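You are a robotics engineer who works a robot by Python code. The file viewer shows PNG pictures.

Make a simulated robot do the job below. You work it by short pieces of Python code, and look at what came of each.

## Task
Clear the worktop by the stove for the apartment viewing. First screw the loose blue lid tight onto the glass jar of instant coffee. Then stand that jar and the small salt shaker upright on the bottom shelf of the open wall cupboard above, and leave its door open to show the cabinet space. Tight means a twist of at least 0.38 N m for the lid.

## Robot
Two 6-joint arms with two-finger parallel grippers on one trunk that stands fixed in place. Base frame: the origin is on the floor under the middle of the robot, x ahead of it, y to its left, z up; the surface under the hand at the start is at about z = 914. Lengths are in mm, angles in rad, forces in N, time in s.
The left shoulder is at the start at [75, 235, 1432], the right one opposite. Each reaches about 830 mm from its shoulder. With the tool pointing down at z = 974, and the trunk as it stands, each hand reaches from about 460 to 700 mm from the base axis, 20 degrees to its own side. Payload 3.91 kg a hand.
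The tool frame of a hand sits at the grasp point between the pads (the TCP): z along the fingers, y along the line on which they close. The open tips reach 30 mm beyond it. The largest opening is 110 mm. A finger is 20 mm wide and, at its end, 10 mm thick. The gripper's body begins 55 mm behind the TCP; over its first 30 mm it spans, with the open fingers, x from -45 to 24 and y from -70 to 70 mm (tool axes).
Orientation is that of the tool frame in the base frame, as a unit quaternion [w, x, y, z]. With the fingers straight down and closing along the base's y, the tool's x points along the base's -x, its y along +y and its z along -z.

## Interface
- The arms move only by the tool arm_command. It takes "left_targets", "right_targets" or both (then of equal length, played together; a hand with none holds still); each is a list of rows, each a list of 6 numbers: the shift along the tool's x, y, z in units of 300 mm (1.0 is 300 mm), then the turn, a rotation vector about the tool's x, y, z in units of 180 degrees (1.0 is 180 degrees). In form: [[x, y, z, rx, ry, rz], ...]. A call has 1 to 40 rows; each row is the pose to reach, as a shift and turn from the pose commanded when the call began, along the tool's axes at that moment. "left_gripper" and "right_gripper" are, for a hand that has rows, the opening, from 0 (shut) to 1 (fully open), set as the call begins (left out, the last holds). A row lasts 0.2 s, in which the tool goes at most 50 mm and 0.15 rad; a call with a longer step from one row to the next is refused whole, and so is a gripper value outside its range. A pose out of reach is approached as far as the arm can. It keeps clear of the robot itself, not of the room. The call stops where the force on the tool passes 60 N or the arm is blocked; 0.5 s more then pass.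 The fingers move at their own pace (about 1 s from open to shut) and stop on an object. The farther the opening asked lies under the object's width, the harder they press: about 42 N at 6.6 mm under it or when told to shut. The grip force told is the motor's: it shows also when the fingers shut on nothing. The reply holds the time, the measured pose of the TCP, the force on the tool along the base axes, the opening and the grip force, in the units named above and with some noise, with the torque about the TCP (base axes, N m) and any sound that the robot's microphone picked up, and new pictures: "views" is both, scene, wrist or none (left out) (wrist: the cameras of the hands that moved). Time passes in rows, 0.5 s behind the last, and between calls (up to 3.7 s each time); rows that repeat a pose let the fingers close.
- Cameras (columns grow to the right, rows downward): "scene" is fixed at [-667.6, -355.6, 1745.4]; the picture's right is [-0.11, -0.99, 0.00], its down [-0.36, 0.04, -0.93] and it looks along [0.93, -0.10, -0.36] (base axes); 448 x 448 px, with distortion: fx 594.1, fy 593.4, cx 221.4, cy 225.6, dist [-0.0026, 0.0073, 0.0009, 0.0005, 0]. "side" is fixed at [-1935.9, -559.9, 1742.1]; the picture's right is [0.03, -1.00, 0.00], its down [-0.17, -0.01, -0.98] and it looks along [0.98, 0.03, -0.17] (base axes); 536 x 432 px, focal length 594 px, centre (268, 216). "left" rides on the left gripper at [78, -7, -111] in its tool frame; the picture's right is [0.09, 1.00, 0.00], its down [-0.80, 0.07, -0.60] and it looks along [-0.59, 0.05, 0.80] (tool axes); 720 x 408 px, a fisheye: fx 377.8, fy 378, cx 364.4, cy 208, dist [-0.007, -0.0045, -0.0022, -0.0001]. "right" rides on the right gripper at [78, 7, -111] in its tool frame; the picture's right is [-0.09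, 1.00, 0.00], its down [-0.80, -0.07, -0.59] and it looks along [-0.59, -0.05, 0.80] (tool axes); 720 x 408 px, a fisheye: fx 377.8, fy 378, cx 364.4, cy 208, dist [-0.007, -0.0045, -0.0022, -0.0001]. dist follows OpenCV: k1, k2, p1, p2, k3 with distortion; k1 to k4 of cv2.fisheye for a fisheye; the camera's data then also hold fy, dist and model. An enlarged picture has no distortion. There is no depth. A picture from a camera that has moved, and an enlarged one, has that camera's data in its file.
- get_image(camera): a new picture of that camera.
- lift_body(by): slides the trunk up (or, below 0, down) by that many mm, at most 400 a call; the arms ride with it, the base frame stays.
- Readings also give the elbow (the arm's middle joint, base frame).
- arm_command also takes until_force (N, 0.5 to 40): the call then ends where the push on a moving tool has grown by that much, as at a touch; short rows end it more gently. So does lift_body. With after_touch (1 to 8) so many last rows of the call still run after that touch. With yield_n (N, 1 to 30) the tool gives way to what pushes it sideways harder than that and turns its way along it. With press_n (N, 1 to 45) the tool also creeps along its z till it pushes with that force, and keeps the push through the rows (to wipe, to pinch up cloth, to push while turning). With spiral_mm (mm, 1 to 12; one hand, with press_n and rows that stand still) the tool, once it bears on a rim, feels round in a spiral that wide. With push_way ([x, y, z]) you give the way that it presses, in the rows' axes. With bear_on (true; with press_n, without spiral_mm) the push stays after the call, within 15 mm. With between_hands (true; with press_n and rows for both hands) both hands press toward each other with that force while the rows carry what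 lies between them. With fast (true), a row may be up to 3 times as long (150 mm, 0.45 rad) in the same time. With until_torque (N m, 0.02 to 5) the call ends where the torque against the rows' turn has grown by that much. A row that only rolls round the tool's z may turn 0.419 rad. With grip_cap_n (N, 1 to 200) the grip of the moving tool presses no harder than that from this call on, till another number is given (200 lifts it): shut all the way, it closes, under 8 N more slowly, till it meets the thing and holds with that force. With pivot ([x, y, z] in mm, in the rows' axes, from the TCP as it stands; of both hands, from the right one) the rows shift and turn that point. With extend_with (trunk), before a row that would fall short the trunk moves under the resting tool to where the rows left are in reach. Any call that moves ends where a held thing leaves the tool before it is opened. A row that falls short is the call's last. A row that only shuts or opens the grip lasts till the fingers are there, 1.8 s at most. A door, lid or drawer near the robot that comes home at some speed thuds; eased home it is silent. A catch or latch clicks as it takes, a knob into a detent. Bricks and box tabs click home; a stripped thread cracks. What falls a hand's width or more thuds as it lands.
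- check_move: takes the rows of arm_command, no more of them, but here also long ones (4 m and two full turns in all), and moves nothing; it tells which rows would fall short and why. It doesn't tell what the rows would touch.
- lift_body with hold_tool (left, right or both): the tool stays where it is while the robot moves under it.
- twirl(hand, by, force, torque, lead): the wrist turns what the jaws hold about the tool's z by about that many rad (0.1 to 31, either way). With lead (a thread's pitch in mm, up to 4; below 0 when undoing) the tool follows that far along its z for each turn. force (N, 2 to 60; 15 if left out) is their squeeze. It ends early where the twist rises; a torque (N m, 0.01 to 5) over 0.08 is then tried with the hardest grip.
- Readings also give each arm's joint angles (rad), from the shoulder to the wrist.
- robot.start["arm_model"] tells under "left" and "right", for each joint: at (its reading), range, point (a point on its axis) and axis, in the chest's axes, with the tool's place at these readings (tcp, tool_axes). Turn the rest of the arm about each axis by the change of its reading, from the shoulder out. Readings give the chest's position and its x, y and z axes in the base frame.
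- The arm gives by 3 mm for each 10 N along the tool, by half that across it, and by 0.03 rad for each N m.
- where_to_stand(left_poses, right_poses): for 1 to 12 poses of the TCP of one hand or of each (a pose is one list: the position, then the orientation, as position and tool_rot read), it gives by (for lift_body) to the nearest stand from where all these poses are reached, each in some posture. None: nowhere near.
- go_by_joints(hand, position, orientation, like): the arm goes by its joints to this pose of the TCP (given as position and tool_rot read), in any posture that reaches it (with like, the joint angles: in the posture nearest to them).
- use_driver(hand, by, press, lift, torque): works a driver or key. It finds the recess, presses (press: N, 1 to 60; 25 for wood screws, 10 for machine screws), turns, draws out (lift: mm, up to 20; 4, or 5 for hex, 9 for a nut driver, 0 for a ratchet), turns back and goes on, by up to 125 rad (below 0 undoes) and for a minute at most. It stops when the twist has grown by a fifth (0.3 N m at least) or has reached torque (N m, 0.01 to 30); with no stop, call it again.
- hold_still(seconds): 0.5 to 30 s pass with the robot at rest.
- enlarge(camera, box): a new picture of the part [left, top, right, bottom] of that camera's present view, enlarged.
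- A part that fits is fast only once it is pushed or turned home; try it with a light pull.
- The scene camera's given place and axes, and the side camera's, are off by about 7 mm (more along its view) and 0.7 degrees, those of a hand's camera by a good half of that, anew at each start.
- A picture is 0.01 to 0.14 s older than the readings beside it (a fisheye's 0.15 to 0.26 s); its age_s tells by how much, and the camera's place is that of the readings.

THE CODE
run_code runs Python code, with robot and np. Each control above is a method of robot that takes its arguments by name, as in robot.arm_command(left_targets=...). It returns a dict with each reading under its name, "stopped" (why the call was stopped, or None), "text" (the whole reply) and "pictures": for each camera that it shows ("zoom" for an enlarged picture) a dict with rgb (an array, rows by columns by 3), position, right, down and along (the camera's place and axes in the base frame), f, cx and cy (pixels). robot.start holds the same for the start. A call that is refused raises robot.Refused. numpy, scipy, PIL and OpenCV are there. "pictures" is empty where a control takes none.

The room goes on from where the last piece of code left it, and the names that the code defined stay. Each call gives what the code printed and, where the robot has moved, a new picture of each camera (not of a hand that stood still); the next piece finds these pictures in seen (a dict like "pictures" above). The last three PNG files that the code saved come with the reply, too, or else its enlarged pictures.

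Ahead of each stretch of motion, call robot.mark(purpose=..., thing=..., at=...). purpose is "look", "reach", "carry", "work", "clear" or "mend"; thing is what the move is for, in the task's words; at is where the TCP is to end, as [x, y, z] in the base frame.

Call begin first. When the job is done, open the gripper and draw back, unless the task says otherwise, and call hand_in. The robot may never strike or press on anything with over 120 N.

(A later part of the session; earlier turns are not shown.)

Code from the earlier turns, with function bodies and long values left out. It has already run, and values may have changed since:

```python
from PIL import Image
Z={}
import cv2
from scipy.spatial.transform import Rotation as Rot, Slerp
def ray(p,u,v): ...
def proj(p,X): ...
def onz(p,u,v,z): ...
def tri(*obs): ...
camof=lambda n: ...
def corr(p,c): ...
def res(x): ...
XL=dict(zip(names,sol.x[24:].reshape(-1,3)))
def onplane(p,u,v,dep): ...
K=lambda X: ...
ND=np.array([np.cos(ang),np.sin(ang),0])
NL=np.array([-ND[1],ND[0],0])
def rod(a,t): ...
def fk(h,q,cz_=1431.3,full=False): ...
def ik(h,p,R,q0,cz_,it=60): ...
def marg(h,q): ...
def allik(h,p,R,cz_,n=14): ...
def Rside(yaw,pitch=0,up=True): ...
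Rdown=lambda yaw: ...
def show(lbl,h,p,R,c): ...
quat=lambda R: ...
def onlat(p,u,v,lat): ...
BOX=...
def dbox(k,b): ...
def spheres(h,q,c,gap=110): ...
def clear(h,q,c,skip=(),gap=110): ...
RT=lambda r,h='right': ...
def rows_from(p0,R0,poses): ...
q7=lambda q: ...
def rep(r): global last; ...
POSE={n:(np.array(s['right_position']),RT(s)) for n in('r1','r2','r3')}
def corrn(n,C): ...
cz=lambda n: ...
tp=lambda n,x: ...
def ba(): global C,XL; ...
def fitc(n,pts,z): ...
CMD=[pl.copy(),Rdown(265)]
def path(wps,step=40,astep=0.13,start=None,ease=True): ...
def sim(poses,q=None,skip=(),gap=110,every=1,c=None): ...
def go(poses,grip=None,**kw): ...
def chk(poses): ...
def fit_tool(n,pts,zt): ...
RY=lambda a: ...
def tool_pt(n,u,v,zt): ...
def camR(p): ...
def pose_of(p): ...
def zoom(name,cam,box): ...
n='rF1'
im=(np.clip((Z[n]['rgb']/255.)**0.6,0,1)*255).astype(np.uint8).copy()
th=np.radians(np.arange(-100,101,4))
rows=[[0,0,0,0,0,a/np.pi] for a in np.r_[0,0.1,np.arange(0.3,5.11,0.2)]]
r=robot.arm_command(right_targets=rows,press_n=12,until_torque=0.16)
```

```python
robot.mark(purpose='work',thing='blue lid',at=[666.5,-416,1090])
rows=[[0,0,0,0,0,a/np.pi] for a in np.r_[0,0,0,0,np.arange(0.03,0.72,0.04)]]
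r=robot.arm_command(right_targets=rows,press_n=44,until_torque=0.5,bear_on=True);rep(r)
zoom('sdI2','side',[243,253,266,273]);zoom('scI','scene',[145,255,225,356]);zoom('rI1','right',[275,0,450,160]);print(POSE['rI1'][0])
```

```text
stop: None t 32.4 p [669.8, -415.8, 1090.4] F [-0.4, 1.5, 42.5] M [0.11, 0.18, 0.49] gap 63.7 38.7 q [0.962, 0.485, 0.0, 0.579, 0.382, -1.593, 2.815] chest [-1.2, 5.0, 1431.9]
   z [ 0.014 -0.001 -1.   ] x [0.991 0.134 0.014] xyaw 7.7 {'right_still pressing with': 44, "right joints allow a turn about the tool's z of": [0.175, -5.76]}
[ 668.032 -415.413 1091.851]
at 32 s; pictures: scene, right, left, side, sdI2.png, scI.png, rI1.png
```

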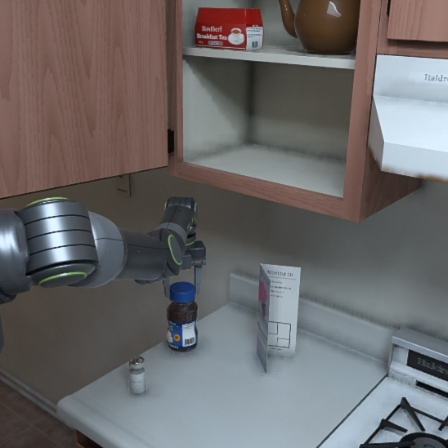

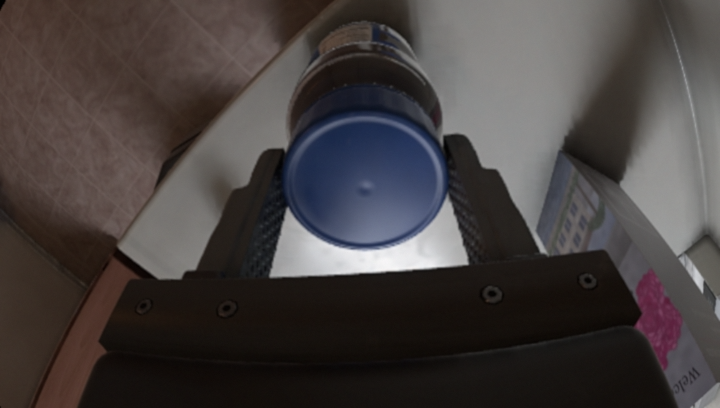

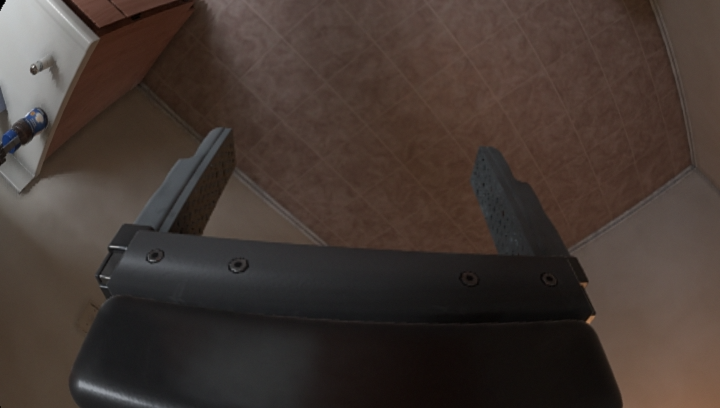

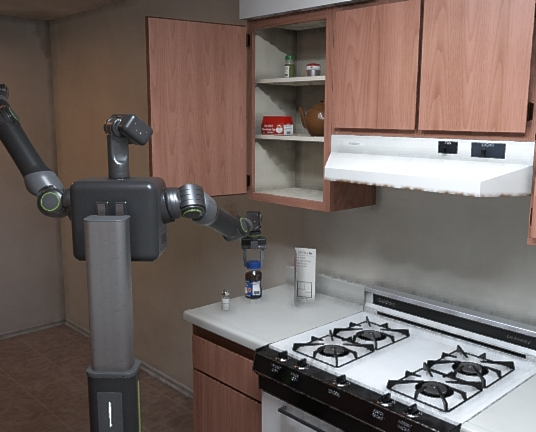

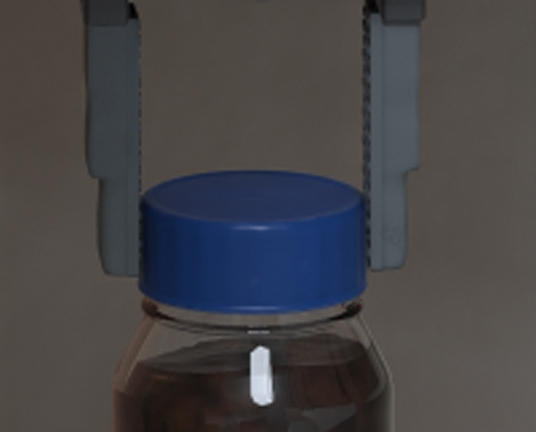

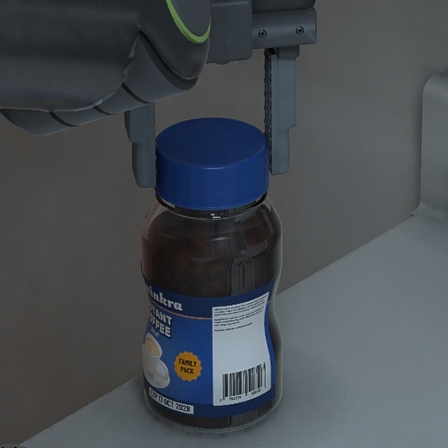

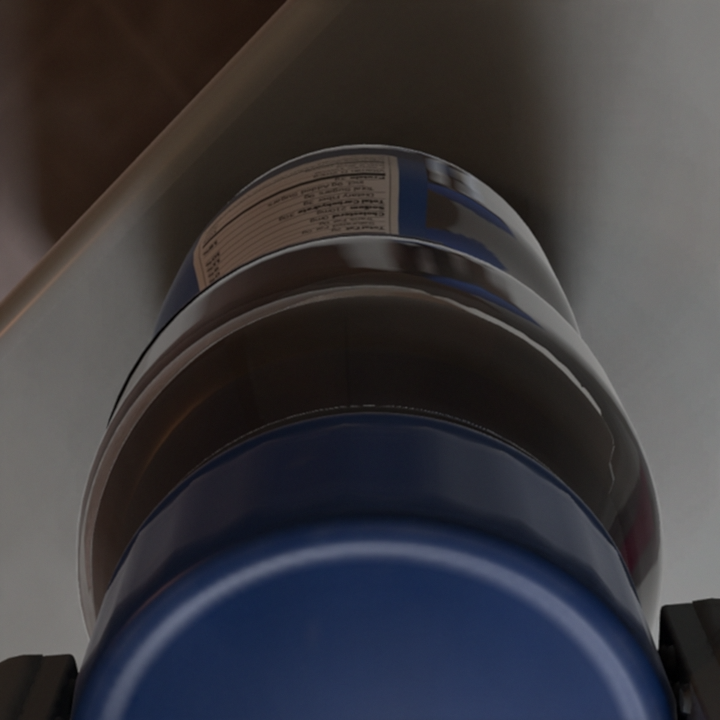

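```python
r=robot.hold_still(seconds=0.5);rep(r)
O=XL['obr'].copy()
W=lambda dep,lat,z:np.array([*(O+dep*ND+lat*NL)[:2],z])
print(K(np.array([668.5,-415.6,1000])),K(XL['shk']))
RS=lambda yaw,p:Rside(yaw,p,False)
JAR=np.array([668.0,-415.8,1014.])
def hold(P,yaw,p,back): R=RS(yaw,p);return (np.array(P,float)-R[:,2]*back,R)
st=[np.array([668,-415.8,1091.]),Rdown(8)]
gy=-12
ps=path([([662,-415,1116],Rdown(60)),([640,-411,1118],RY(-4)@Rdown(125)),([625,-407,1095],RS(gy,62)),([622,-406,1042],RS(gy,26)),hold(JAR,gy,20,8)],start=st,astep=0.145)
q=sim(ps,every=2)
print('carry')
ps2=path([hold(JAR+[-8,0,30],gy,20,8),hold(W(-75,335,1200),-35,20,8),hold(W(-85,305,1440),-45,20,8),hold(W(-70,295,1517),-45,20,8),hold(W(30,290,1520),-45,20,8),hold(W(115,290,1512),-45,20,8)],start=list(ps[-1]))
q=sim(ps2,q=q,gap=80,skip=('jar',))
```

```text
stop: None t 32.9 p [669.8, -415.7, 1090.4] F [-1.7, -0.1, 44.2] M [0.14, 0.14, 0.44] gap 63.7 39.2 q [0.965, 0.485, 0.0, 0.572, 0.38, -1.588, 2.815] chest [-2.6, 5.6, 1431.6]
   z [ 0.014 -0.005 -1.   ] x [0.991 0.13  0.014] xyaw 7.5 {'left_mean force': [-0.3, -0.14, 0.37], 'right_mean force': [-0.87, 0.17, 42.53], 'right_still pressing with': 44}
[  15.315  419.106 1000.   ] [-189.056  367.761 1000.893]
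0 [ 668. -416. 1094.] [ 0.93  0.49  0.68  0.39 -1.66  2.76]  0.24 [('jar', -4, 'finger'), ('bottom', 46, 'fore')]
2 [ 667. -416. 1104.] [ 0.92  0.5   0.72  0.4  -1.7   2.49]  0.31 [('jar', 5, 'finger'), ('sideL', 36, 'fore')]
4 [ 664. -415. 1113.] [ 0.92  0.5   0.76  0.4  -1.73  2.21]  0.28 [('jar', 13, 'finger'), ('sideL', 27, 'fore')]
6 [ 662. -415. 1116.] [ 0.91  0.51  0.79  0.41 -1.75  1.94]  0.25 [('jar', 14, 'finger'), ('sideL', 24, 'fore')]
8 [ 658. -414. 1117.] [ 0.87  0.51  0.86  0.41 -1.77  1.67]  0.24 [('jar', 10, 'finger'), ('sideL', 23, 'fore')]
10 [ 652. -413. 1118.] [ 0.84  0.51  0.94  0.43 -1.78  1.4 ]  0.22 [('jar', 10, 'finger'), ('sideL', 23, 'fore')]
12 [ 645. -412. 1118.] [ 0.8   0.52  1.01  0.45 -1.79  1.14]  0.21 [('jar', 11, 'finger'), ('bottom', 24, 'fore')]
14 [ 640. -411. 1118.] [ 0.76  0.53  1.08  0.47 -1.8   0.88]  0.21 [('jar', 13, 'finger'), ('bottom', 26, 'fore')]
16 [ 634. -409. 1114.] [ 0.66  0.52  1.26  0.42 -1.73  0.68]  0.27 [('jar', 10, 'finger'), ('bottom', 48, 'fore')]
18 [ 628. -408. 1106.] [ 0.56  0.52  1.4   0.4  -1.62  0.47]  0.39 [('jar', 1, 'finger'), ('leaf', 70, 'hand')]
20 [ 625. -407. 1094.] [ 0.45  0.52  1.49  0.4  -1.45  0.27]  0.55 [('jar', 7, 'finger'), ('leaf', 70, 'hand')]
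22 [ 623. -406. 1075.] [ 0.3   0.48  1.58  0.26 -1.1   0.31]  0.88 [('jar', 5, 'finger'), ('leaf', 72, 'finger')]
24 [ 622. -406. 1046.] [ 0.18  0.41  1.52  0.07 -0.66  0.39]  0.81 [('jar', 3, 'finger'), ('shk', 23, 'cam')]
26 [ 661. -414. 1017.] [ 0.26  0.36  1.23 -0.12 -0.32  0.51]  0.76 [('jar', -13, 'hand'), ('shk', 34, 'cam')]
carry
0 [ 656. -414. 1036.] [ 0.24  0.38  1.31 -0.08 -0.39  0.48]  0.78 [('shk', 31, 'cam'), ('counter', 57, 'cam')]
1 [ 640. -414. 1071.] [ 0.2   0.39  1.49 -0.14 -0.55  0.57]  0.79 [('shk', 28, 'cam'), ('leaf', 74, 'hand')]
2 [ 616. -412. 1101.] [ 0.16  0.39  1.66 -0.22 -0.72  0.65]  0.79 [('shk', 41, 'cam'), ('leaf', 80, 'finger')]
3 [ 589. -411. 1129.] [ 0.12  0.39  1.82 -0.28 -0.88  0.69]  0.69 [('shk', 67, 'cam'), ('leaf', 73, 'finger')]
4 [ 563. -409. 1157.] [ 0.1   0.39  1.96 -0.32 -1.05  0.71]  0.55 [('leaf', 77, 'finger'), ('shk', 96, 'cam')]
5 [ 543. -407. 1190.] [ 0.12  0.38  2.08 -0.37 -1.22  0.71]  0.43 [('leaf', 89, 'finger'), ('shk', 128, 'cam')]
6 [ 534. -408. 1227.] [ 0.18  0.41  2.17 -0.37 -1.39  0.69]  0.35 [('leaf', 109, 'finger'), ('door', 110, 'hand')]
7 [ 527. -408. 1266.] [ 0.25  0.45  2.24 -0.34 -1.54  0.67]  0.28 [('door', 85, 'hand'), ('bottom', 115, 'finger')]
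8 [ 521. -410. 1304.] [ 0.34  0.51  2.29 -0.3  -1.7   0.66]  0.22 [('door', 69, 'hand'), ('bottom', 88, 'finger')]
9 [ 517. -412. 1342.] [ 0.44  0.57  2.32 -0.26 -1.84  0.65]  0.17 [('door', 66, 'hand'), ('bottom', 68, 'finger')]
10 [ 514. -415. 1381.] [ 0.55  0.63  2.33 -0.22 -1.97  0.63]  0.04 [('door', 64, 'finger'), ('bottom', 64, 'finger')]
11 [ 512. -418. 1419.] [ 0.67  0.69  2.32 -0.18 -2.08  0.61]  -0.07 [('bottom', 65, 'finger'), ('door', 67, 'finger')]
12 [ 512. -422. 1458.] [ 0.79  0.74  2.28 -0.13 -2.16  0.59]  -0.15 [('door', 69, 'finger'), ('bottom', 78, 'finger')]
13 [ 513. -428. 1496.] [ 0.89  0.8   2.23 -0.06 -2.2   0.58]  -0.2 [('door', 72, 'finger'), ('sideL', 79, 'finger')]
14 [ 521. -448. 1521.] [ 0.94  0.88  2.15  0.05 -2.16  0.62]  -0.15 [('sideL', 72, 'finger'), ('door', 75, 'finger')]
15 [ 547. -477. 1522.] [ 0.92  0.93  2.03  0.1  -2.02  0.65]  -0.01 [('sideL', 59, 'finger'), ('door', 69, 'hand')]
16 [ 575. -504. 1523.] [ 0.91  0.95  1.9   0.11 -1.88  0.64]  0.12 [('sideL', 59, 'finger'), ('door', 61, 'hand')]
17 [ 602. -532. 1522.] [ 0.93  0.96  1.76  0.11 -1.76  0.62]  0.25 [('sideL', 43, 'hand'), ('shelf2', 48, 'hand')]
18 [ 629. -559. 1518.] [ 0.95  0.95  1.61  0.1  -1.63  0.59]  0.38 [('shelf2', 41, 'hand'), ('sideL', 42, 'hand')]
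19 [ 643. -572. 1515.] [ 0.96  0.94  1.53  0.09 -1.56  0.58]  0.45 [('shelf2', 37, 'hand'), ('sideL', 42, 'hand')]
at 33 s; pictures: scene, side
```

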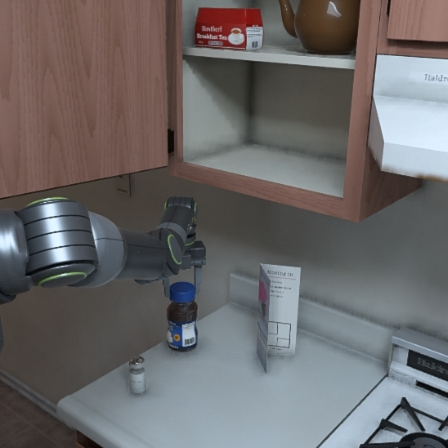

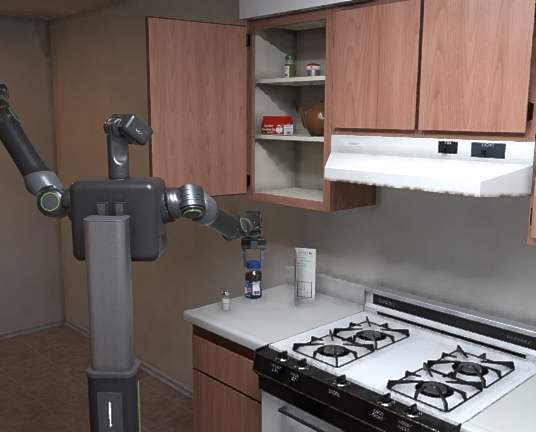

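```python
for pit in(13,):
  for lat in(300,250,200,150,100):
    for yaw in(-15,-30,-45,-60,-75):
        q=np.array([0.12,0.38,2.08,-0.37,-1.22,0.71]);ms=[];good=True;qs=[]
        for dep,z in((-75,1300),(-75,1380),(-75,1450),(-65,1515),(0,1517),(100,1502)):
            q,ok=ik('right',*hold(W(dep,lat,z),yaw,pit,8),q,1431);good&=ok;ms.append(marg('right',q));qs.append(q)
        qs=np.array(qs)
        print(pit,lat,yaw,good,round(min(ms),2),'q2max',qs[:,1].max().round(2),'q4',qs[:,2].max().round(2),'q6',qs[:,4].min().round(2),clear('right',q,1431,gap=110)[0])
zoom('sdI3','side',[225,200,290,280]);zoom('scI3','scene',[150,190,230,300]);
```

```text
13 300 -15 True 0.17 q2max 1.67 q4 2.34 q6 -1.16 ('bottom', 27, 'cam')
13 300 -30 True 0.14 q2max 1.16 q4 2.37 q6 -1.81 ('sideL', 33, 'finger')
13 300 -45 True -0.07 q2max 0.91 q4 2.31 q6 -2.07 ('sideL', 32, 'hand')
13 300 -60 True -0.08 q2max 0.75 q4 2.19 q6 -2.08 ('sideL', 12, 'hand')
13 300 -75 True -0.03 q2max 0.64 q4 2.03 q6 -2.04 ('sideL', -4, 'hand')
13 250 -15 False 0.0 q2max 1.92 q4 2.51 q6 -0.91 ('bottom', 27, 'cam')
13 250 -30 False 0.1 q2max 1.85 q4 2.41 q6 -1.43 ('bottom', 34, 'cam')
13 250 -45 True -0.03 q2max 1.16 q4 2.39 q6 -2.03 ('bottom', 36, 'cam')
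13 250 -60 True -0.17 q2max 0.91 q4 2.29 q6 -2.18 ('bottom', 33, 'cam')
13 250 -75 True -0.14 q2max 0.77 q4 2.14 q6 -2.14 ('bottom', 27, 'cam')
13 200 -15 False -0.04 q2max 2.09 q4 2.55 q6 -0.93 ('bottom', 25, 'cam')
13 200 -30 False -0.08 q2max 2.16 q4 2.59 q6 -1.22 ('bottom', 34, 'cam')
13 200 -45 False 0.08 q2max 1.87 q4 2.43 q6 -1.7 ('bottom', 36, 'cam')
13 200 -60 True -0.19 q2max 1.16 q4 2.37 q6 -2.2 ('bottom', 33, 'cam')
13 200 -75 True -0.24 q2max 0.92 q4 2.24 q6 -2.25 ('bottom', 27, 'cam')
13 150 -15 False -0.57 q2max 1.94 q4 2.61 q6 -0.73 ('bottom', 31, 'cam')
13 150 -30 False -0.32 q2max 1.73 q4 2.84 q6 -1.0 ('bottom', 34, 'cam')
13 150 -45 False 0.01 q2max 2.1 q4 2.5 q6 -1.85 ('bottom', 36, 'cam')
13 150 -60 False 0.07 q2max 1.85 q4 2.41 q6 -1.93 ('bottom', 33, 'cam')
13 150 -75 True -0.3 q2max 1.19 q4 2.31 q6 -2.31 ('bottom', 27, 'cam')
13 100 -15 False -1.88 q2max 2.05 q4 2.66 q6 -0.64 ('shelf2', 42, 'hand')
13 100 -30 False -0.62 q2max 2.29 q4 2.78 q6 -1.27 ('sideL', 47, 'finger')
13 100 -45 False -0.27 q2max 2.18 q4 2.78 q6 -1.53 ('bottom', 31, 'cam')
13 100 -60 False 0.04 q2max 2.15 q4 2.44 q6 -1.97 ('sideR', 28, 'finger')
13 100 -75 False -0.1 q2max 1.88 q4 2.34 q6 -2.11 ('bottom', 27, 'cam')
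at 33 s; pictures: sdI3.png, scI3.png
```

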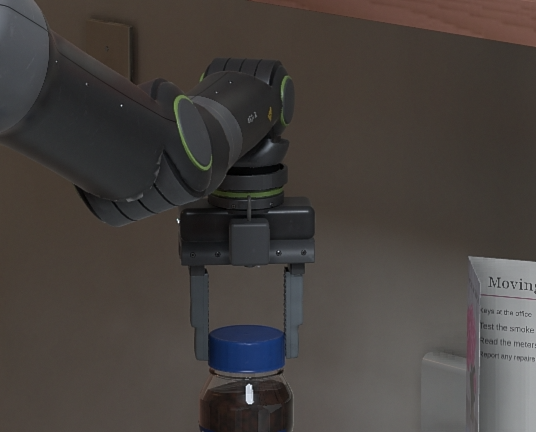

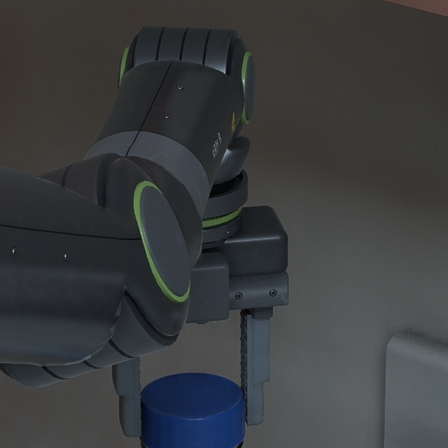

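```python
robot.mark(purpose='clear',thing='blue lid',at=[668,-416,1091])
r=robot.arm_command(right_targets=[[0,0,0,0,0,-0.003],[0,0,0,0,0,-0.005],[0,0,0,0,0,-0.006]],press_n=1);rep(r)
```

```text
stop: None t 34.0 p [669.9, -415.8, 1090.4] F [2.3, -0.2, 5.2] M [-0.03, -0.34, -0.01] gap 63.7 39.6 q [0.925, 0.489, 0.0, 0.675, 0.391, -1.648, 2.845] chest [5.6, 1.3, 1431.0]
   z [ 0.006 -0.002 -1.   ] x [0.992 0.126 0.006] xyaw 7.2 {"right joints allow a turn about the tool's z of": [0.175, -5.76]}
at 34 s; pictures: scene, left, side
```

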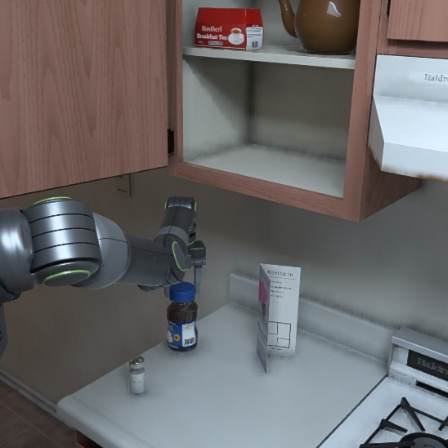

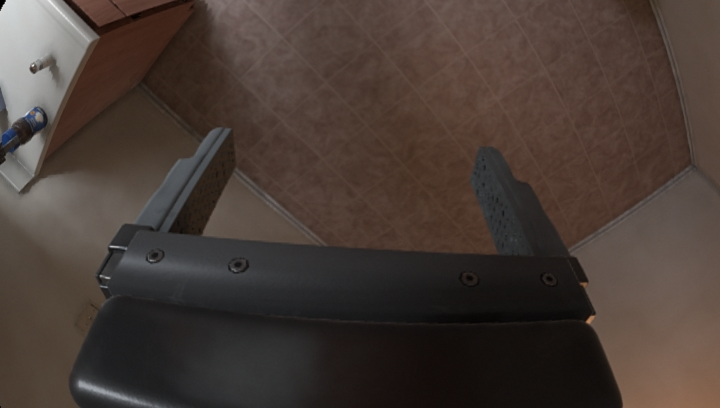

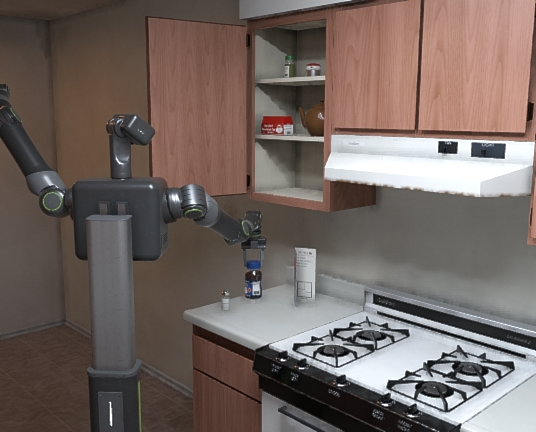

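```python
r=robot.arm_command(right_targets=[[0,0,0,0,0,0]],right_gripper=1.0);rep(r)
zoom('rJ1','right',[250,0,480,270]);zoom('scJ','scene',[145,255,225,356])
CMD[:]=[(np.array(r['right_position'])+POSE['rJ1'][0])/2,Rot.from_matrix([RT(r),POSE['rJ1'][1]]).mean().as_matrix()];print(CMD)
def gpts(gap):
    P=[]
    for sg in(-1,1):
        for z in np.linspace(-55,30,10):
            for x in(-10,0,10):
                for y in(gap/2,gap/2+(10 if z>5 else 15)):P.append([x,sg*y,z])
    for y in np.linspace(-66,66,13):
        for x in(-24,0,24):
            for z in(-55,-100):P.append([x,y,z])
    for y in(-20,0,20):
        for z in(-58,-100):P.append([-45,y,z])
    for y in(-15,7,29):
        for x,z in((68,-116),(88,-101),(104,-123),(84,-138)):P.append([x,y,z])
    for a in np.arange(0,6.28,.52):
        for z in(-110,-140,-170,-200):P.append([40*np.cos(a),40*np.sin(a),z])
    return np.array(P)
def dcyl(p,R,cyls,gap=110):
    X=p+gpts(gap)@R.T;o=[]
    for cx,cy,r_,z0,z1 in cyls:
        a=np.hypot(X[:,0]-cx,X[:,1]-cy)-r_;b=np.maximum(z0-X[:,2],X[:,2]-z1)
        o.append((np.hypot(np.maximum(a,0),np.maximum(b,0))+np.minimum(np.maximum(a,b),0)).min())
    return np.round(o)
JAR=np.array([668.5,-415.8,1014.]);gy=-10;gp=17
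CY=[(668.5,-415.8,40,914,1035),(668.5,-415.8,32,1035,1080),(487.3,-308,20,914,1002)]
ps=path([([668,-415.8,1096],Rdown(20)),([662,-415,1104],RY(-8)@Rdown(100)),([655,-413.5,1092],RS(gy,62)),([638,-410.5,1048],RS(gy,32)),hold(JAR,gy,gp,40)],astep=0.145)
for i,(p,R) in enumerate(ps):print(i,p.round(),dcyl(p,R,CY))
q=sim(ps,every=3,skip=('jar','shk'));print(dcyl(*hold(JAR,gy,gp,8),CY))
```

```text
stop: None t 35.3 p [670.2, -416.3, 1089.3] F [-0.3, 0.1, -1.0] M [0.0, 0.0, 0.03] gap 109.8 0.0 q [0.925, 0.489, 0.0, 0.675, 0.389, -1.649, 2.843] chest [5.5, 1.1, 1430.7]
   z [ 0.004 -0.002 -1.   ] x [0.992 0.128 0.004] xyaw 7.3 {'left_mean force': [-0.2, 0.13, 0.1], 'right_mean force': [0.16, 0.14, -0.11], "right joints allow a turn about the tool's z of": [0.175, -5.76]}
[array([ 669.655, -416.349, 1089.63 ]), array([[ 0.992,  0.127,  0.004],
       [ 0.127, -0.992, -0.002],
       [ 0.003,  0.002, -1.   ]])]
0 [ 669. -416. 1092.] [ 31.  22. 158.]
1 [ 668. -416. 1096.] [ 34.  23. 152.]
2 [ 667. -416. 1097.] [ 35.  23. 147.]
3 [ 667. -416. 1099.] [ 36.  22. 143.]
4 [ 666. -415. 1100.] [ 36.  22. 141.]
5 [ 665. -415. 1101.] [ 37.  22. 140.]
6 [ 665. -415. 1102.] [ 37.  22. 141.]
7 [ 664. -415. 1103.] [ 37.  21. 140.]
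8 [ 664. -415. 1103.] [ 37.  21. 141.]
9 [ 663. -415. 1104.] [ 37.  21. 143.]
10 [ 663. -415. 1104.] [ 36.  21. 146.]
11 [ 662. -415. 1104.] [ 36.  20. 151.]
12 [ 661. -415. 1104.] [ 35.  21. 158.]
13 [ 661. -415. 1103.] [ 33.  21. 165.]
14 [ 660. -415. 1103.] [ 32.  21. 173.]
15 [ 660. -415. 1102.] [ 32.  21. 182.]
16 [ 659. -414. 1100.] [ 31.  21. 178.]
17 [ 658. -414. 1099.] [ 31.  21. 171.]
18 [ 657. -414. 1097.] [ 31.  21. 165.]
19 [ 656. -414. 1094.] [ 30.  22. 155.]
20 [ 655. -413. 1092.] [ 30.  23. 147.]
21 [ 652. -413. 1084.] [ 25.  23. 121.]
22 [ 647. -412. 1071.] [17. 23. 88.]
23 [ 641. -411. 1057.] [15. 23. 53.]
24 [ 637. -410. 1044.] [15. 23. 28.]
25 [ 633. -410. 1032.] [15. 24. 26.]
26 [ 631. -409. 1026.] [15. 25. 26.]
0 [ 669. -416. 1092.] [ 0.93  0.49  0.67  0.39 -1.65  2.77]  0.23 [('bottom', 47, 'fore'), ('sideL', 48, 'fore')]
3 [ 667. -416. 1099.] [ 0.9   0.49  0.76  0.39 -1.68  2.37]  0.32 [('sideL', 41, 'fore'), ('bottom', 41, 'fore')]
6 [ 665. -415. 1102.] [ 0.85  0.5   0.86  0.4  -1.69  1.98]  0.32 [('sideL', 39, 'fore'), ('bottom', 39, 'fore')]
9 [ 663. -415. 1104.] [ 0.81  0.51  0.93  0.43 -1.68  1.57]  0.33 [('bottom', 38, 'fore'), ('sideL', 38, 'fore')]
12 [ 661. -415. 1104.] [ 0.77  0.51  1.02  0.43 -1.66  1.18]  0.35 [('bottom', 41, 'fore'), ('sideL', 41, 'fore')]
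15 [ 660. -415. 1102.] [ 0.69  0.5   1.16  0.38 -1.59  0.82]  0.41 [('bottom', 56, 'fore'), ('sideL', 58, 'fore')]
18 [ 657. -414. 1097.] [ 0.6   0.51  1.27  0.38 -1.49  0.44]  0.52 [('leaf', 72, 'hand'), ('bottom', 77, 'fore')]
21 [ 652. -413. 1084.] [ 0.45  0.51  1.42  0.37 -1.25  0.21]  0.76 [('leaf', 68, 'hand'), ('bottom', 122, 'fore')]
24 [ 637. -410. 1044.] [ 0.22  0.42  1.46  0.16 -0.64  0.3 ]  0.83 [('leaf', 69, 'finger'), ('counter', 87, 'cam')]
26 [ 631. -409. 1026.] [ 0.16  0.37  1.36 -0.11 -0.29  0.5 ]  0.77 [('counter', 40, 'cam'), ('leaf', 70, 'finger')]
[15. 18. 36.]
at 35 s; pictures: scene, right, side, rJ1.png, scJ.png
```

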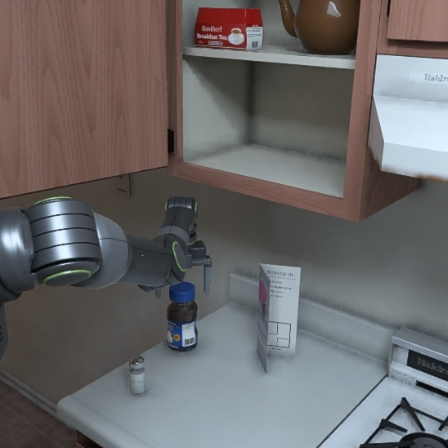

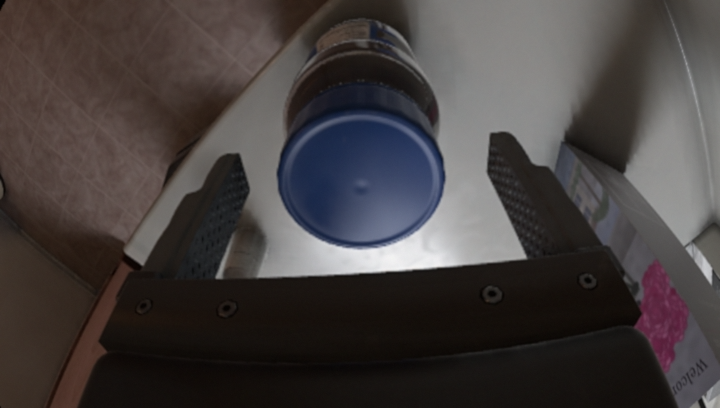

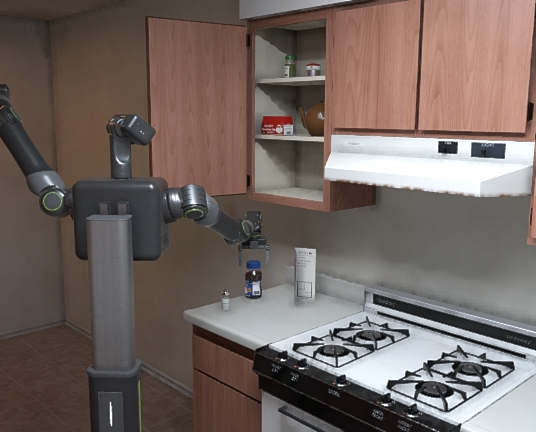

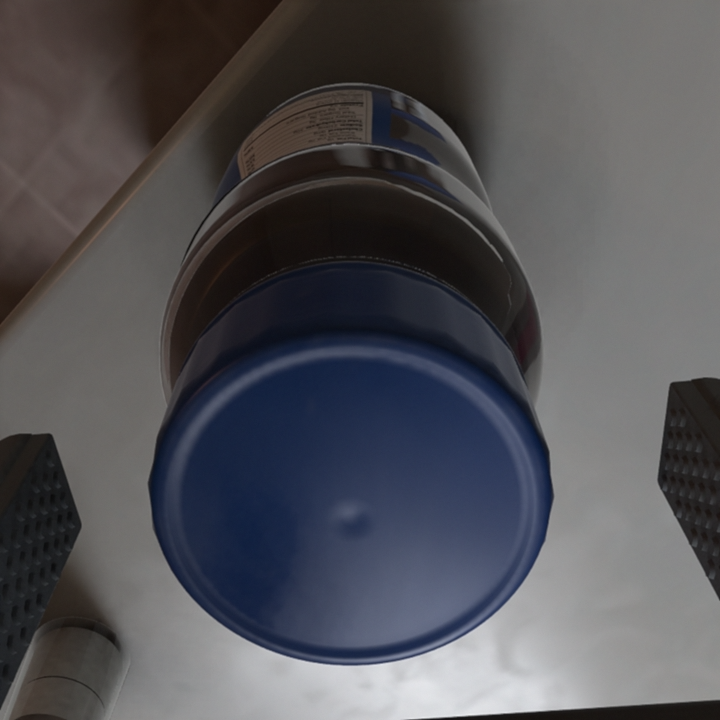

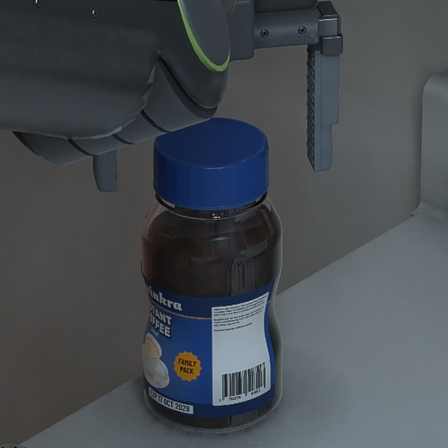

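```python
print(onz(cz('rJ1'),351,519,1078))
JAR=np.array([668.5,-415.2,1014.]);gy=-7;gp=17
CY=[(668.5,-415.2,40,914,1035),(668.5,-415.2,32,1035,1080),(487.3,-308,20,914,1002)]
ps=path([([663,-415,1100],RY(-8)@Rdown(100)),([655,-413.5,1088],RS(gy,62)),([648,-412.7,1045],RS(gy,32)),hold(JAR,gy,gp,8)],astep=0.14)
print(np.min([dcyl(p,R,CY) for p,R in ps],0))
q=sim(ps,every=5,skip=('jar','shk'))
robot.mark(purpose='reach',thing='glass jar of instant coffee',at=[float(a) for a in ps[-1][0]])
r=go(ps)
zoom('rK1','right',[170,0,560,300]);zoom('sdK','side',[210,240,290,320]);zoom('lK','left',[0,50,80,170]);print(POSE['rK1'][0],CMD[0])
```

```text
[ 668.224 -414.77  1078.   ]
[15. 18. 38.]
0 [ 669. -416. 1091.] [ 0.93  0.49  0.67  0.38 -1.65  2.78]  0.23 [('bottom', 49, 'fore'), ('sideL', 49, 'fore')]
5 [ 667. -416. 1098.] [ 0.86  0.49  0.83  0.39 -1.67  2.13]  0.34 [('sideL', 43, 'fore'), ('bottom', 43, 'fore')]
10 [ 664. -415. 1100.] [ 0.81  0.51  0.94  0.44 -1.66  1.47]  0.35 [('bottom', 42, 'fore'), ('sideL', 42, 'fore')]
15 [ 660. -414. 1098.] [ 0.7   0.5   1.13  0.39 -1.59  0.86]  0.41 [('bottom', 57, 'fore'), ('sideL', 58, 'fore')]
20 [ 656. -414. 1090.] [ 0.56  0.52  1.3   0.43 -1.42  0.23]  0.58 [('leaf', 69, 'hand'), ('bottom', 88, 'fore')]
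25 [ 649. -413. 1040.] [ 0.25  0.44  1.38  0.27 -0.59  0.19]  0.84 [('leaf', 64, 'hand'), ('counter', 82, 'cam')]
27 [ 661. -414. 1016.] [ 0.25  0.39  1.19  0.17 -0.19  0.22]  0.79 [('counter', 30, 'cam'), ('leaf', 64, 'hand')]
stop: None t 41.4 p [656.4, -413.4, 1013.2] F [0.2, 0.3, 0.8] M [0.0, 0.03, 0.03] gap 109.8 0.0 q [0.248, 0.384, 0.0, 1.194, 0.164, -0.195, 0.232] chest [6.0, 0.9, 1430.8]
   z [ 0.946 -0.117 -0.301] x [-0.299  0.041 -0.954] xyaw 172.2 {"right joints allow a turn about the tool's z of": [2.793, -3.142]}
[ 656.264 -414.633 1013.71 ] [ 660.907 -414.268 1016.339]
at 41 s; pictures: scene, right, side, rK1.png, sdK.png, lK.png
```

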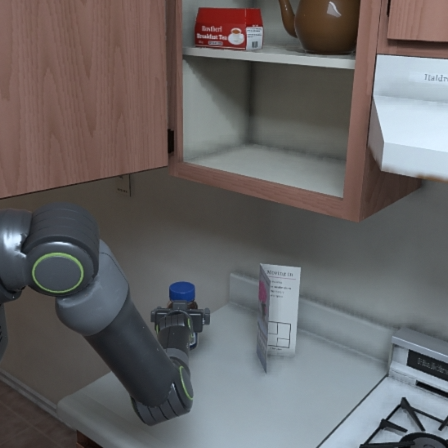

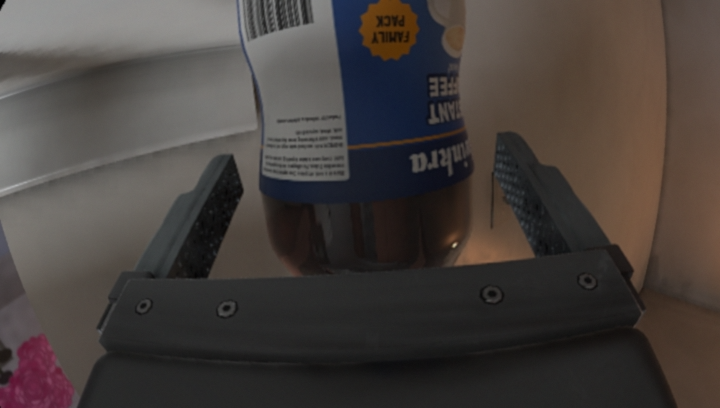

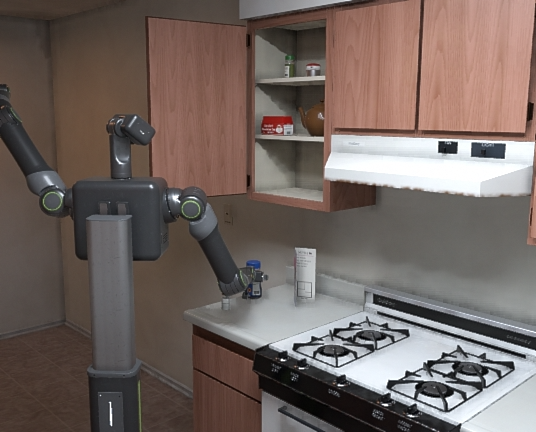

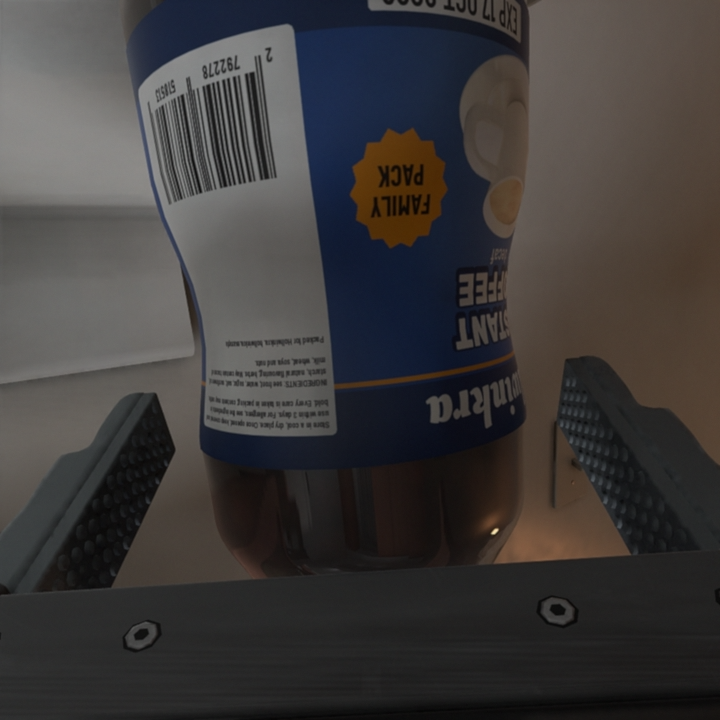

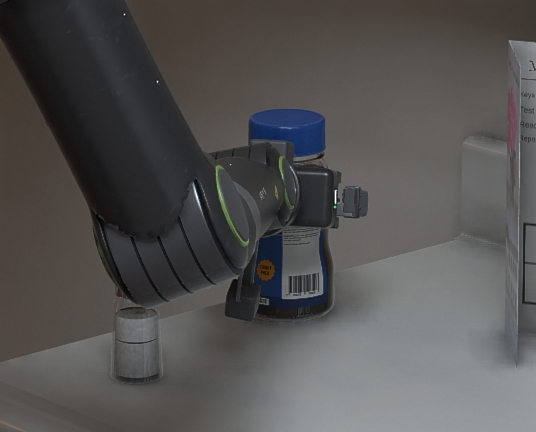

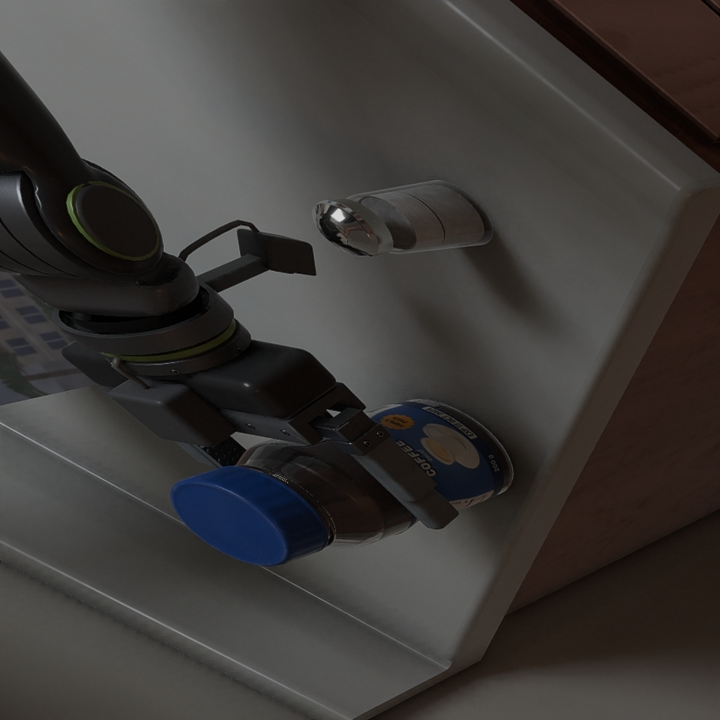

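```python
p1=(np.array(last['right_position'])+POSE['rK1'][0])/2;R1=[RT(last),POSE['rK1'][1]]
r=robot.arm_command(right_targets=[[0,0,0,0,0,0]],right_gripper=0);rep(r)
CMD[:]=[(2*p1+np.array(r['right_position']))/3,Rot.from_matrix(R1+[RT(r)]).mean().as_matrix()]
RG=CMD[1].copy();JT=RG.T@(np.array([668.4,-415,914])-CMD[0]);print('jar base in tool',JT)
gy=np.degrees(np.arctan2(RG[1,2],RG[0,2]))
def jpose(B,yaw):
    R=rod([0,0,1],np.radians(yaw-gy))@RG;return (np.array(B,float)-R@JT,R)
def dheld(p,R,rad,h):
    ax=R@RG.T@[0,0,1];B=p+R@JT;a=np.arange(0,6.28,.3)
    X=np.concatenate([B+ax*t+np.stack([rad*np.cos(a),rad*np.sin(a),0*a],1) for t in np.linspace(0,h,9)])
    k=np.stack([(X-O)@ND,(X-O)@NL,X[:,2]],1)
    return sorted([(round(dbox(k,b).min()),n) for n,b in BOX.items() if n not in SK])[:2]
SK=('jar',)
ps=path([jpose([660,-417,945],gy),jpose([590,-420,1050],-17),jpose(W(-72,325,1170),-26),jpose(W(-78,305,1350),-27),jpose(W(-62,296,1424),-27)],step=38)
for p,R in ps:print(K(p+R@JT).round(),dheld(p,R,40,166),dcyl(p,R,CY[2:],80))
q=sim(ps,gap=80,skip=('jar','shk'))
ps3=path([jpose(W(20,285,1424),-32),jpose(W(110,283,1418),-38),jpose(W(125,283,1408),-39)],start=list(ps[-1]),step=30)
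q=sim(ps3,q=q,gap=110,skip=('jar','shk'));chk(ps+ps3)
```

```text
stop: None t 43.1 p [657.1, -416.0, 1013.1] F [0.0, 1.1, -0.8] M [0.05, 0.0, 0.02] gap 79.4 41.8 q [0.246, 0.386, 0.0, 1.197, 0.169, -0.201, 0.225] chest [5.7, 1.0, 1430.8]
   z [ 0.947 -0.115 -0.301] x [-0.299  0.039 -0.954] xyaw 172.5 {'left_mean force': [0.1, -0.09, 0.1], 'right_mean force': [0.01, 0.66, -0.04], "right joints allow a turn about the tool's z of": [2.793, -3.142]}
jar base in tool [91.225  0.742 41.046]
[ 13. 416. 932.] [(18, 'counter'), (113, 'leaf')] [41.]
[  4. 405. 965.] [(51, 'counter'), (104, 'leaf')] [38.]
[-10. 389. 995.] [(81, 'counter'), (94, 'leaf')] [43.]
[ -26.  373. 1024.] [(86, 'leaf'), (106, 'shk')] [67.]
[ -39.  359. 1055.] [(83, 'leaf'), (105, 'shk')] [98.]
[ -51.  347. 1087.] [(82, 'leaf'), (112, 'bottom')] [131.]
[ -61.  336. 1120.] [(82, 'bottom'), (84, 'leaf')] [165.]
[ -70.  327. 1155.] [(53, 'bottom'), (78, 'sideL')] [199.]
[ -74.  322. 1191.] [(36, 'bottom'), (72, 'sideL')] [235.]
[ -77.  318. 1227.] [(38, 'bottom'), (77, 'sideL')] [271.]
[ -79.  314. 1263.] [(39, 'bottom'), (81, 'sideL')] [307.]
[ -80.  309. 1299.] [(40, 'bottom'), (85, 'sideL')] [343.]
[ -79.  306. 1335.] [(39, 'bottom'), (87, 'sideL')] [379.]
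[ -75.  303. 1371.] [(36, 'bottom'), (87, 'sideL')] [414.]
[ -67.  298. 1407.] [(28, 'bottom'), (77, 'shelf2')] [449.]
[ -62.  296. 1424.] [(33, 'bottom'), (61, 'shelf2')] [466.]
0 [ 652. -416. 1031.] [ 0.22  0.41  1.28  0.16 -0.26  0.25]  0.81 [('counter', 46, 'cam'), ('leaf', 62, 'hand')]
1 [ 638. -417. 1065.] [ 0.18  0.43  1.45  0.06 -0.4   0.4 ]  0.83 [('leaf', 64, 'hand'), ('counter', 80, 'cam')]
2 [ 618. -417. 1094.] [ 0.13  0.46  1.62 -0.03 -0.54  0.52]  0.86 [('leaf', 72, 'hand'), ('counter', 109, 'cam')]
3 [ 595. -418. 1123.] [ 0.09  0.48  1.77 -0.09 -0.67  0.6 ]  0.74 [('leaf', 69, 'finger'), ('stove', 127, 'fore')]
4 [ 576. -418. 1154.] [ 0.07  0.51  1.91 -0.12 -0.82  0.66]  0.61 [('leaf', 65, 'finger'), ('stove', 125, 'fore')]
5 [ 559. -417. 1187.] [ 0.06  0.55  2.03 -0.12 -0.96  0.7 ]  0.49 [('leaf', 69, 'finger'), ('stove', 128, 'fore')]
6 [ 544. -417. 1220.] [ 0.08  0.6   2.14 -0.12 -1.12  0.73]  0.38 [('leaf', 88, 'finger'), ('bottom', 127, 'hand')]
7 [ 532. -417. 1254.] [ 0.12  0.65  2.23 -0.1  -1.28  0.76]  0.29 [('door', 108, 'hand'), ('leaf', 115, 'finger')]
8 [ 526. -417. 1290.] [ 0.19  0.72  2.29 -0.05 -1.41  0.79]  0.22 [('bottom', 87, 'finger'), ('door', 92, 'hand')]
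9 [ 520. -418. 1326.] [ 0.26  0.82  2.34  0.04 -1.52  0.83]  0.17 [('bottom', 62, 'finger'), ('door', 83, 'finger')]
10 [ 516. -420. 1362.] [ 0.34  0.93  2.37  0.15 -1.62  0.89]  0.14 [('bottom', 48, 'finger'), ('door', 69, 'finger')]
11 [ 513. -422. 1398.] [ 0.42  1.04  2.38  0.27 -1.69  0.93]  0.14 [('bottom', 48, 'finger'), ('door', 68, 'finger')]
12 [ 511. -425. 1435.] [ 0.52  1.12  2.36  0.38 -1.73  0.96]  0.15 [('bottom', 54, 'finger'), ('door', 71, 'finger')]
13 [ 511. -430. 1471.] [ 0.62  1.19  2.33  0.49 -1.76  0.97]  0.19 [('door', 73, 'finger'), ('bottom', 74, 'finger')]
14 [ 514. -439. 1506.] [ 0.72  1.25  2.27  0.58 -1.76  0.95]  0.24 [('door', 76, 'finger'), ('sideL', 86, 'finger')]
15 [ 516. -444. 1523.] [ 0.77  1.27  2.23  0.61 -1.77  0.92]  0.24 [('door', 77, 'finger'), ('sideL', 84, 'finger')]
0 [ 524. -455. 1523.] [ 0.76  1.27  2.19  0.59 -1.73  0.9 ]  0.27 [('door', 64, 'finger'), ('sideL', 69, 'finger')]
1 [ 540. -477. 1523.] [ 0.75  1.25  2.1   0.55 -1.68  0.86]  0.32 [('sideL', 53, 'finger'), ('door', 61, 'finger')]
2 [ 557. -498. 1523.] [ 0.76  1.22  2.01  0.51 -1.64  0.8 ]  0.37 [('sideL', 49, 'finger'), ('door', 61, 'finger')]
3 [ 575. -518. 1523.] [ 0.78  1.18  1.92  0.45 -1.6   0.75]  0.41 [('sideL', 51, 'finger'), ('shelf2', 59, 'hand')]
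4 [ 594. -538. 1522.] [ 0.81  1.14  1.82  0.39 -1.56  0.69]  0.45 [('shelf2', 48, 'hand'), ('sideL', 51, 'finger')]
5 [ 614. -557. 1520.] [ 0.84  1.09  1.71  0.33 -1.51  0.64]  0.49 [('shelf2', 44, 'hand'), ('sideL', 52, 'finger')]
6 [ 633. -576. 1516.] [ 0.87  1.05  1.6   0.27 -1.46  0.6 ]  0.55 [('shelf2', 44, 'hand'), ('sideL', 52, 'finger')]
7 [ 641. -583. 1507.] [ 0.87  1.03  1.57  0.24 -1.42  0.6 ]  0.58 [('bottom', 40, 'cam'), ('shelf2', 48, 'hand')]
every row is in reach
at 43 s; pictures: scene, right, side
```

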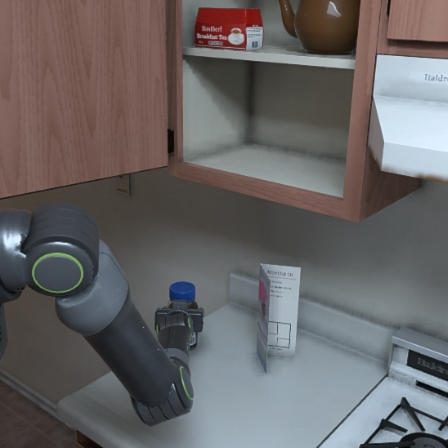

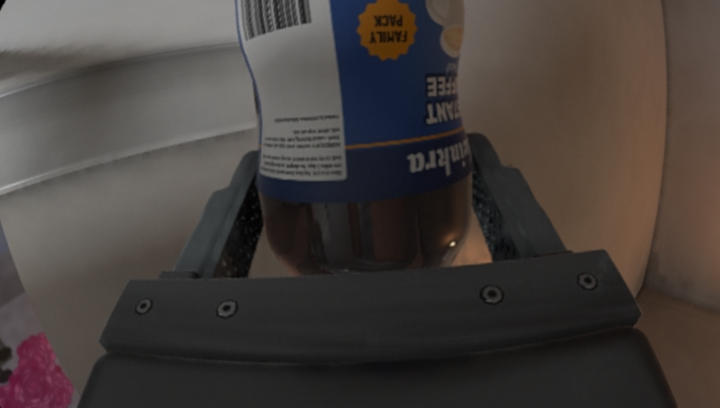

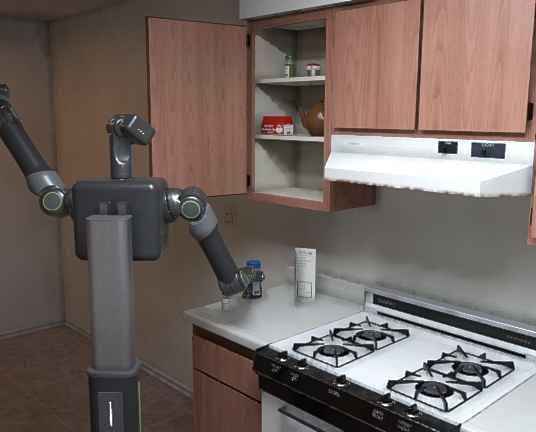

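```python
robot.mark(purpose='carry',thing='glass jar of instant coffee',at=[float(a) for a in jpose(W(125,283,1401),-39)[0]])
r=go(ps)
zoom('scL','scene',[150,20,380,230]);zoom('sdL','side',[225,115,345,220]);print(CMD[0])
```

```text
stop: None t 47.5 p [516.6, -443.0, 1524.8] F [-0.4, 0.5, -5.1] M [0.03, 0.09, 0.01] gap 79.4 42.1 q [0.78, 1.255, 0.0, 2.225, 0.613, -1.777, 0.908] chest [5.6, -0.5, 1432.3]
   z [ 0.851 -0.428 -0.305] x [-0.272  0.138 -0.952] xyaw 153.1 {"right joints allow a turn about the tool's z of": [2.094, -3.84]}
[ 515.903 -444.137 1523.337]
at 47 s; pictures: scene, right, side, scL.png, sdL.png
```

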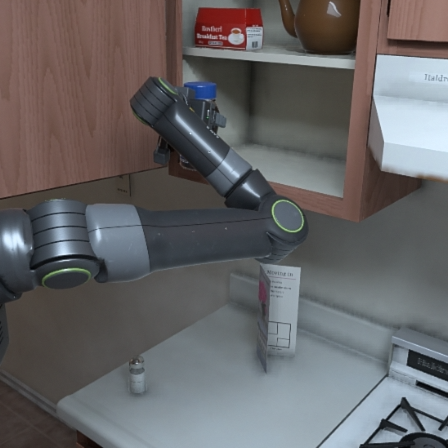

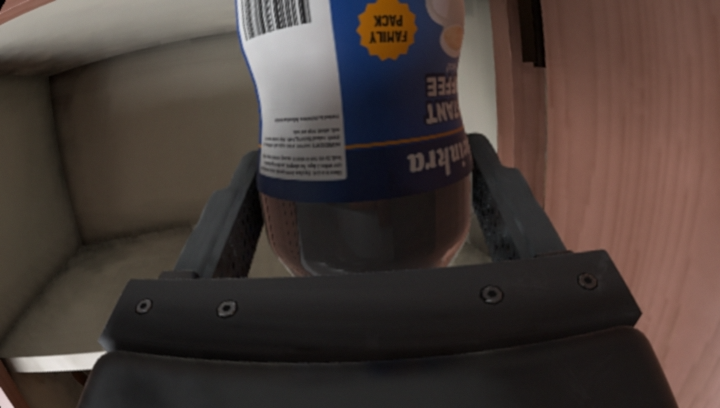

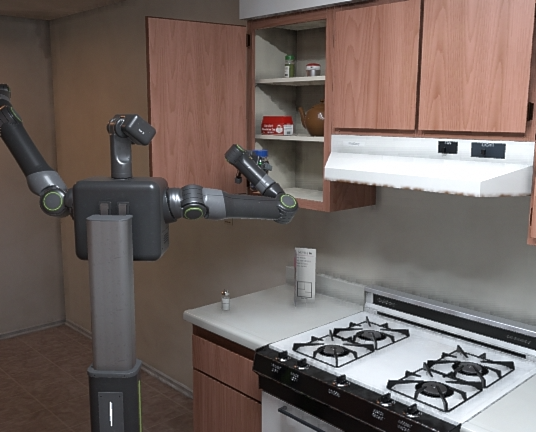

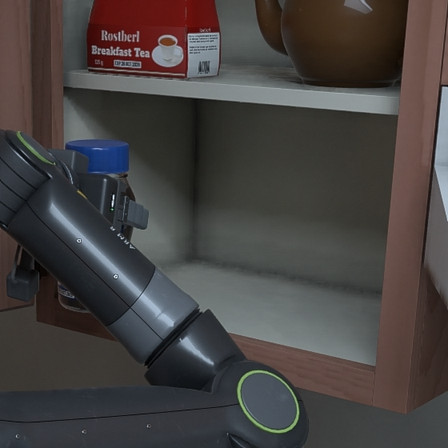

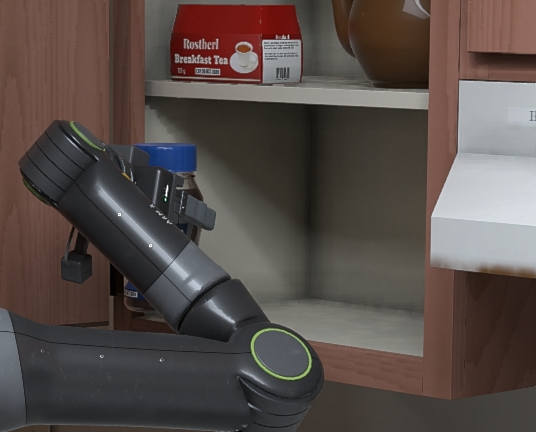

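```python
Z['rL']=seen['right'];POSE['rL']=pose_of(Z['rL'])
im=cv2.resize((np.clip((Z['rL']['rgb']/255.)**0.7,0,1)*255).astype(np.uint8),None,fx=2,fy=2,interpolation=cv2.INTER_CUBIC)
def line(a,b,col):
    for uv in proj(cz('rL'),[W(*(np.array(a)*(1-t)+np.array(b)*t)) for t in np.linspace(0,1,30)]): cv2.circle(im,(int(uv[0]*2),int(uv[1]*2)),2,col,-1)
for a,b in[((0,0,1401),(0,405,1401)),((19,0,1401),(19,405,1401)),((0,405,1401),(0,405,1634)),((19,405,1401),(19,405,1634)),((25,0,1634),(25,405,1634))]:line(a,b,(255,0,0))
for a,b in[((290,-20,1400),(290,425,1400)),((290,-20,1400),(290,-20,1634)),((290,-20,1634),(290,425,1634))]:line(a,b,(0,255,0))
Image.fromarray(im).save('ov.png')
```

```text
at 47 s; pictures: ov.png
```

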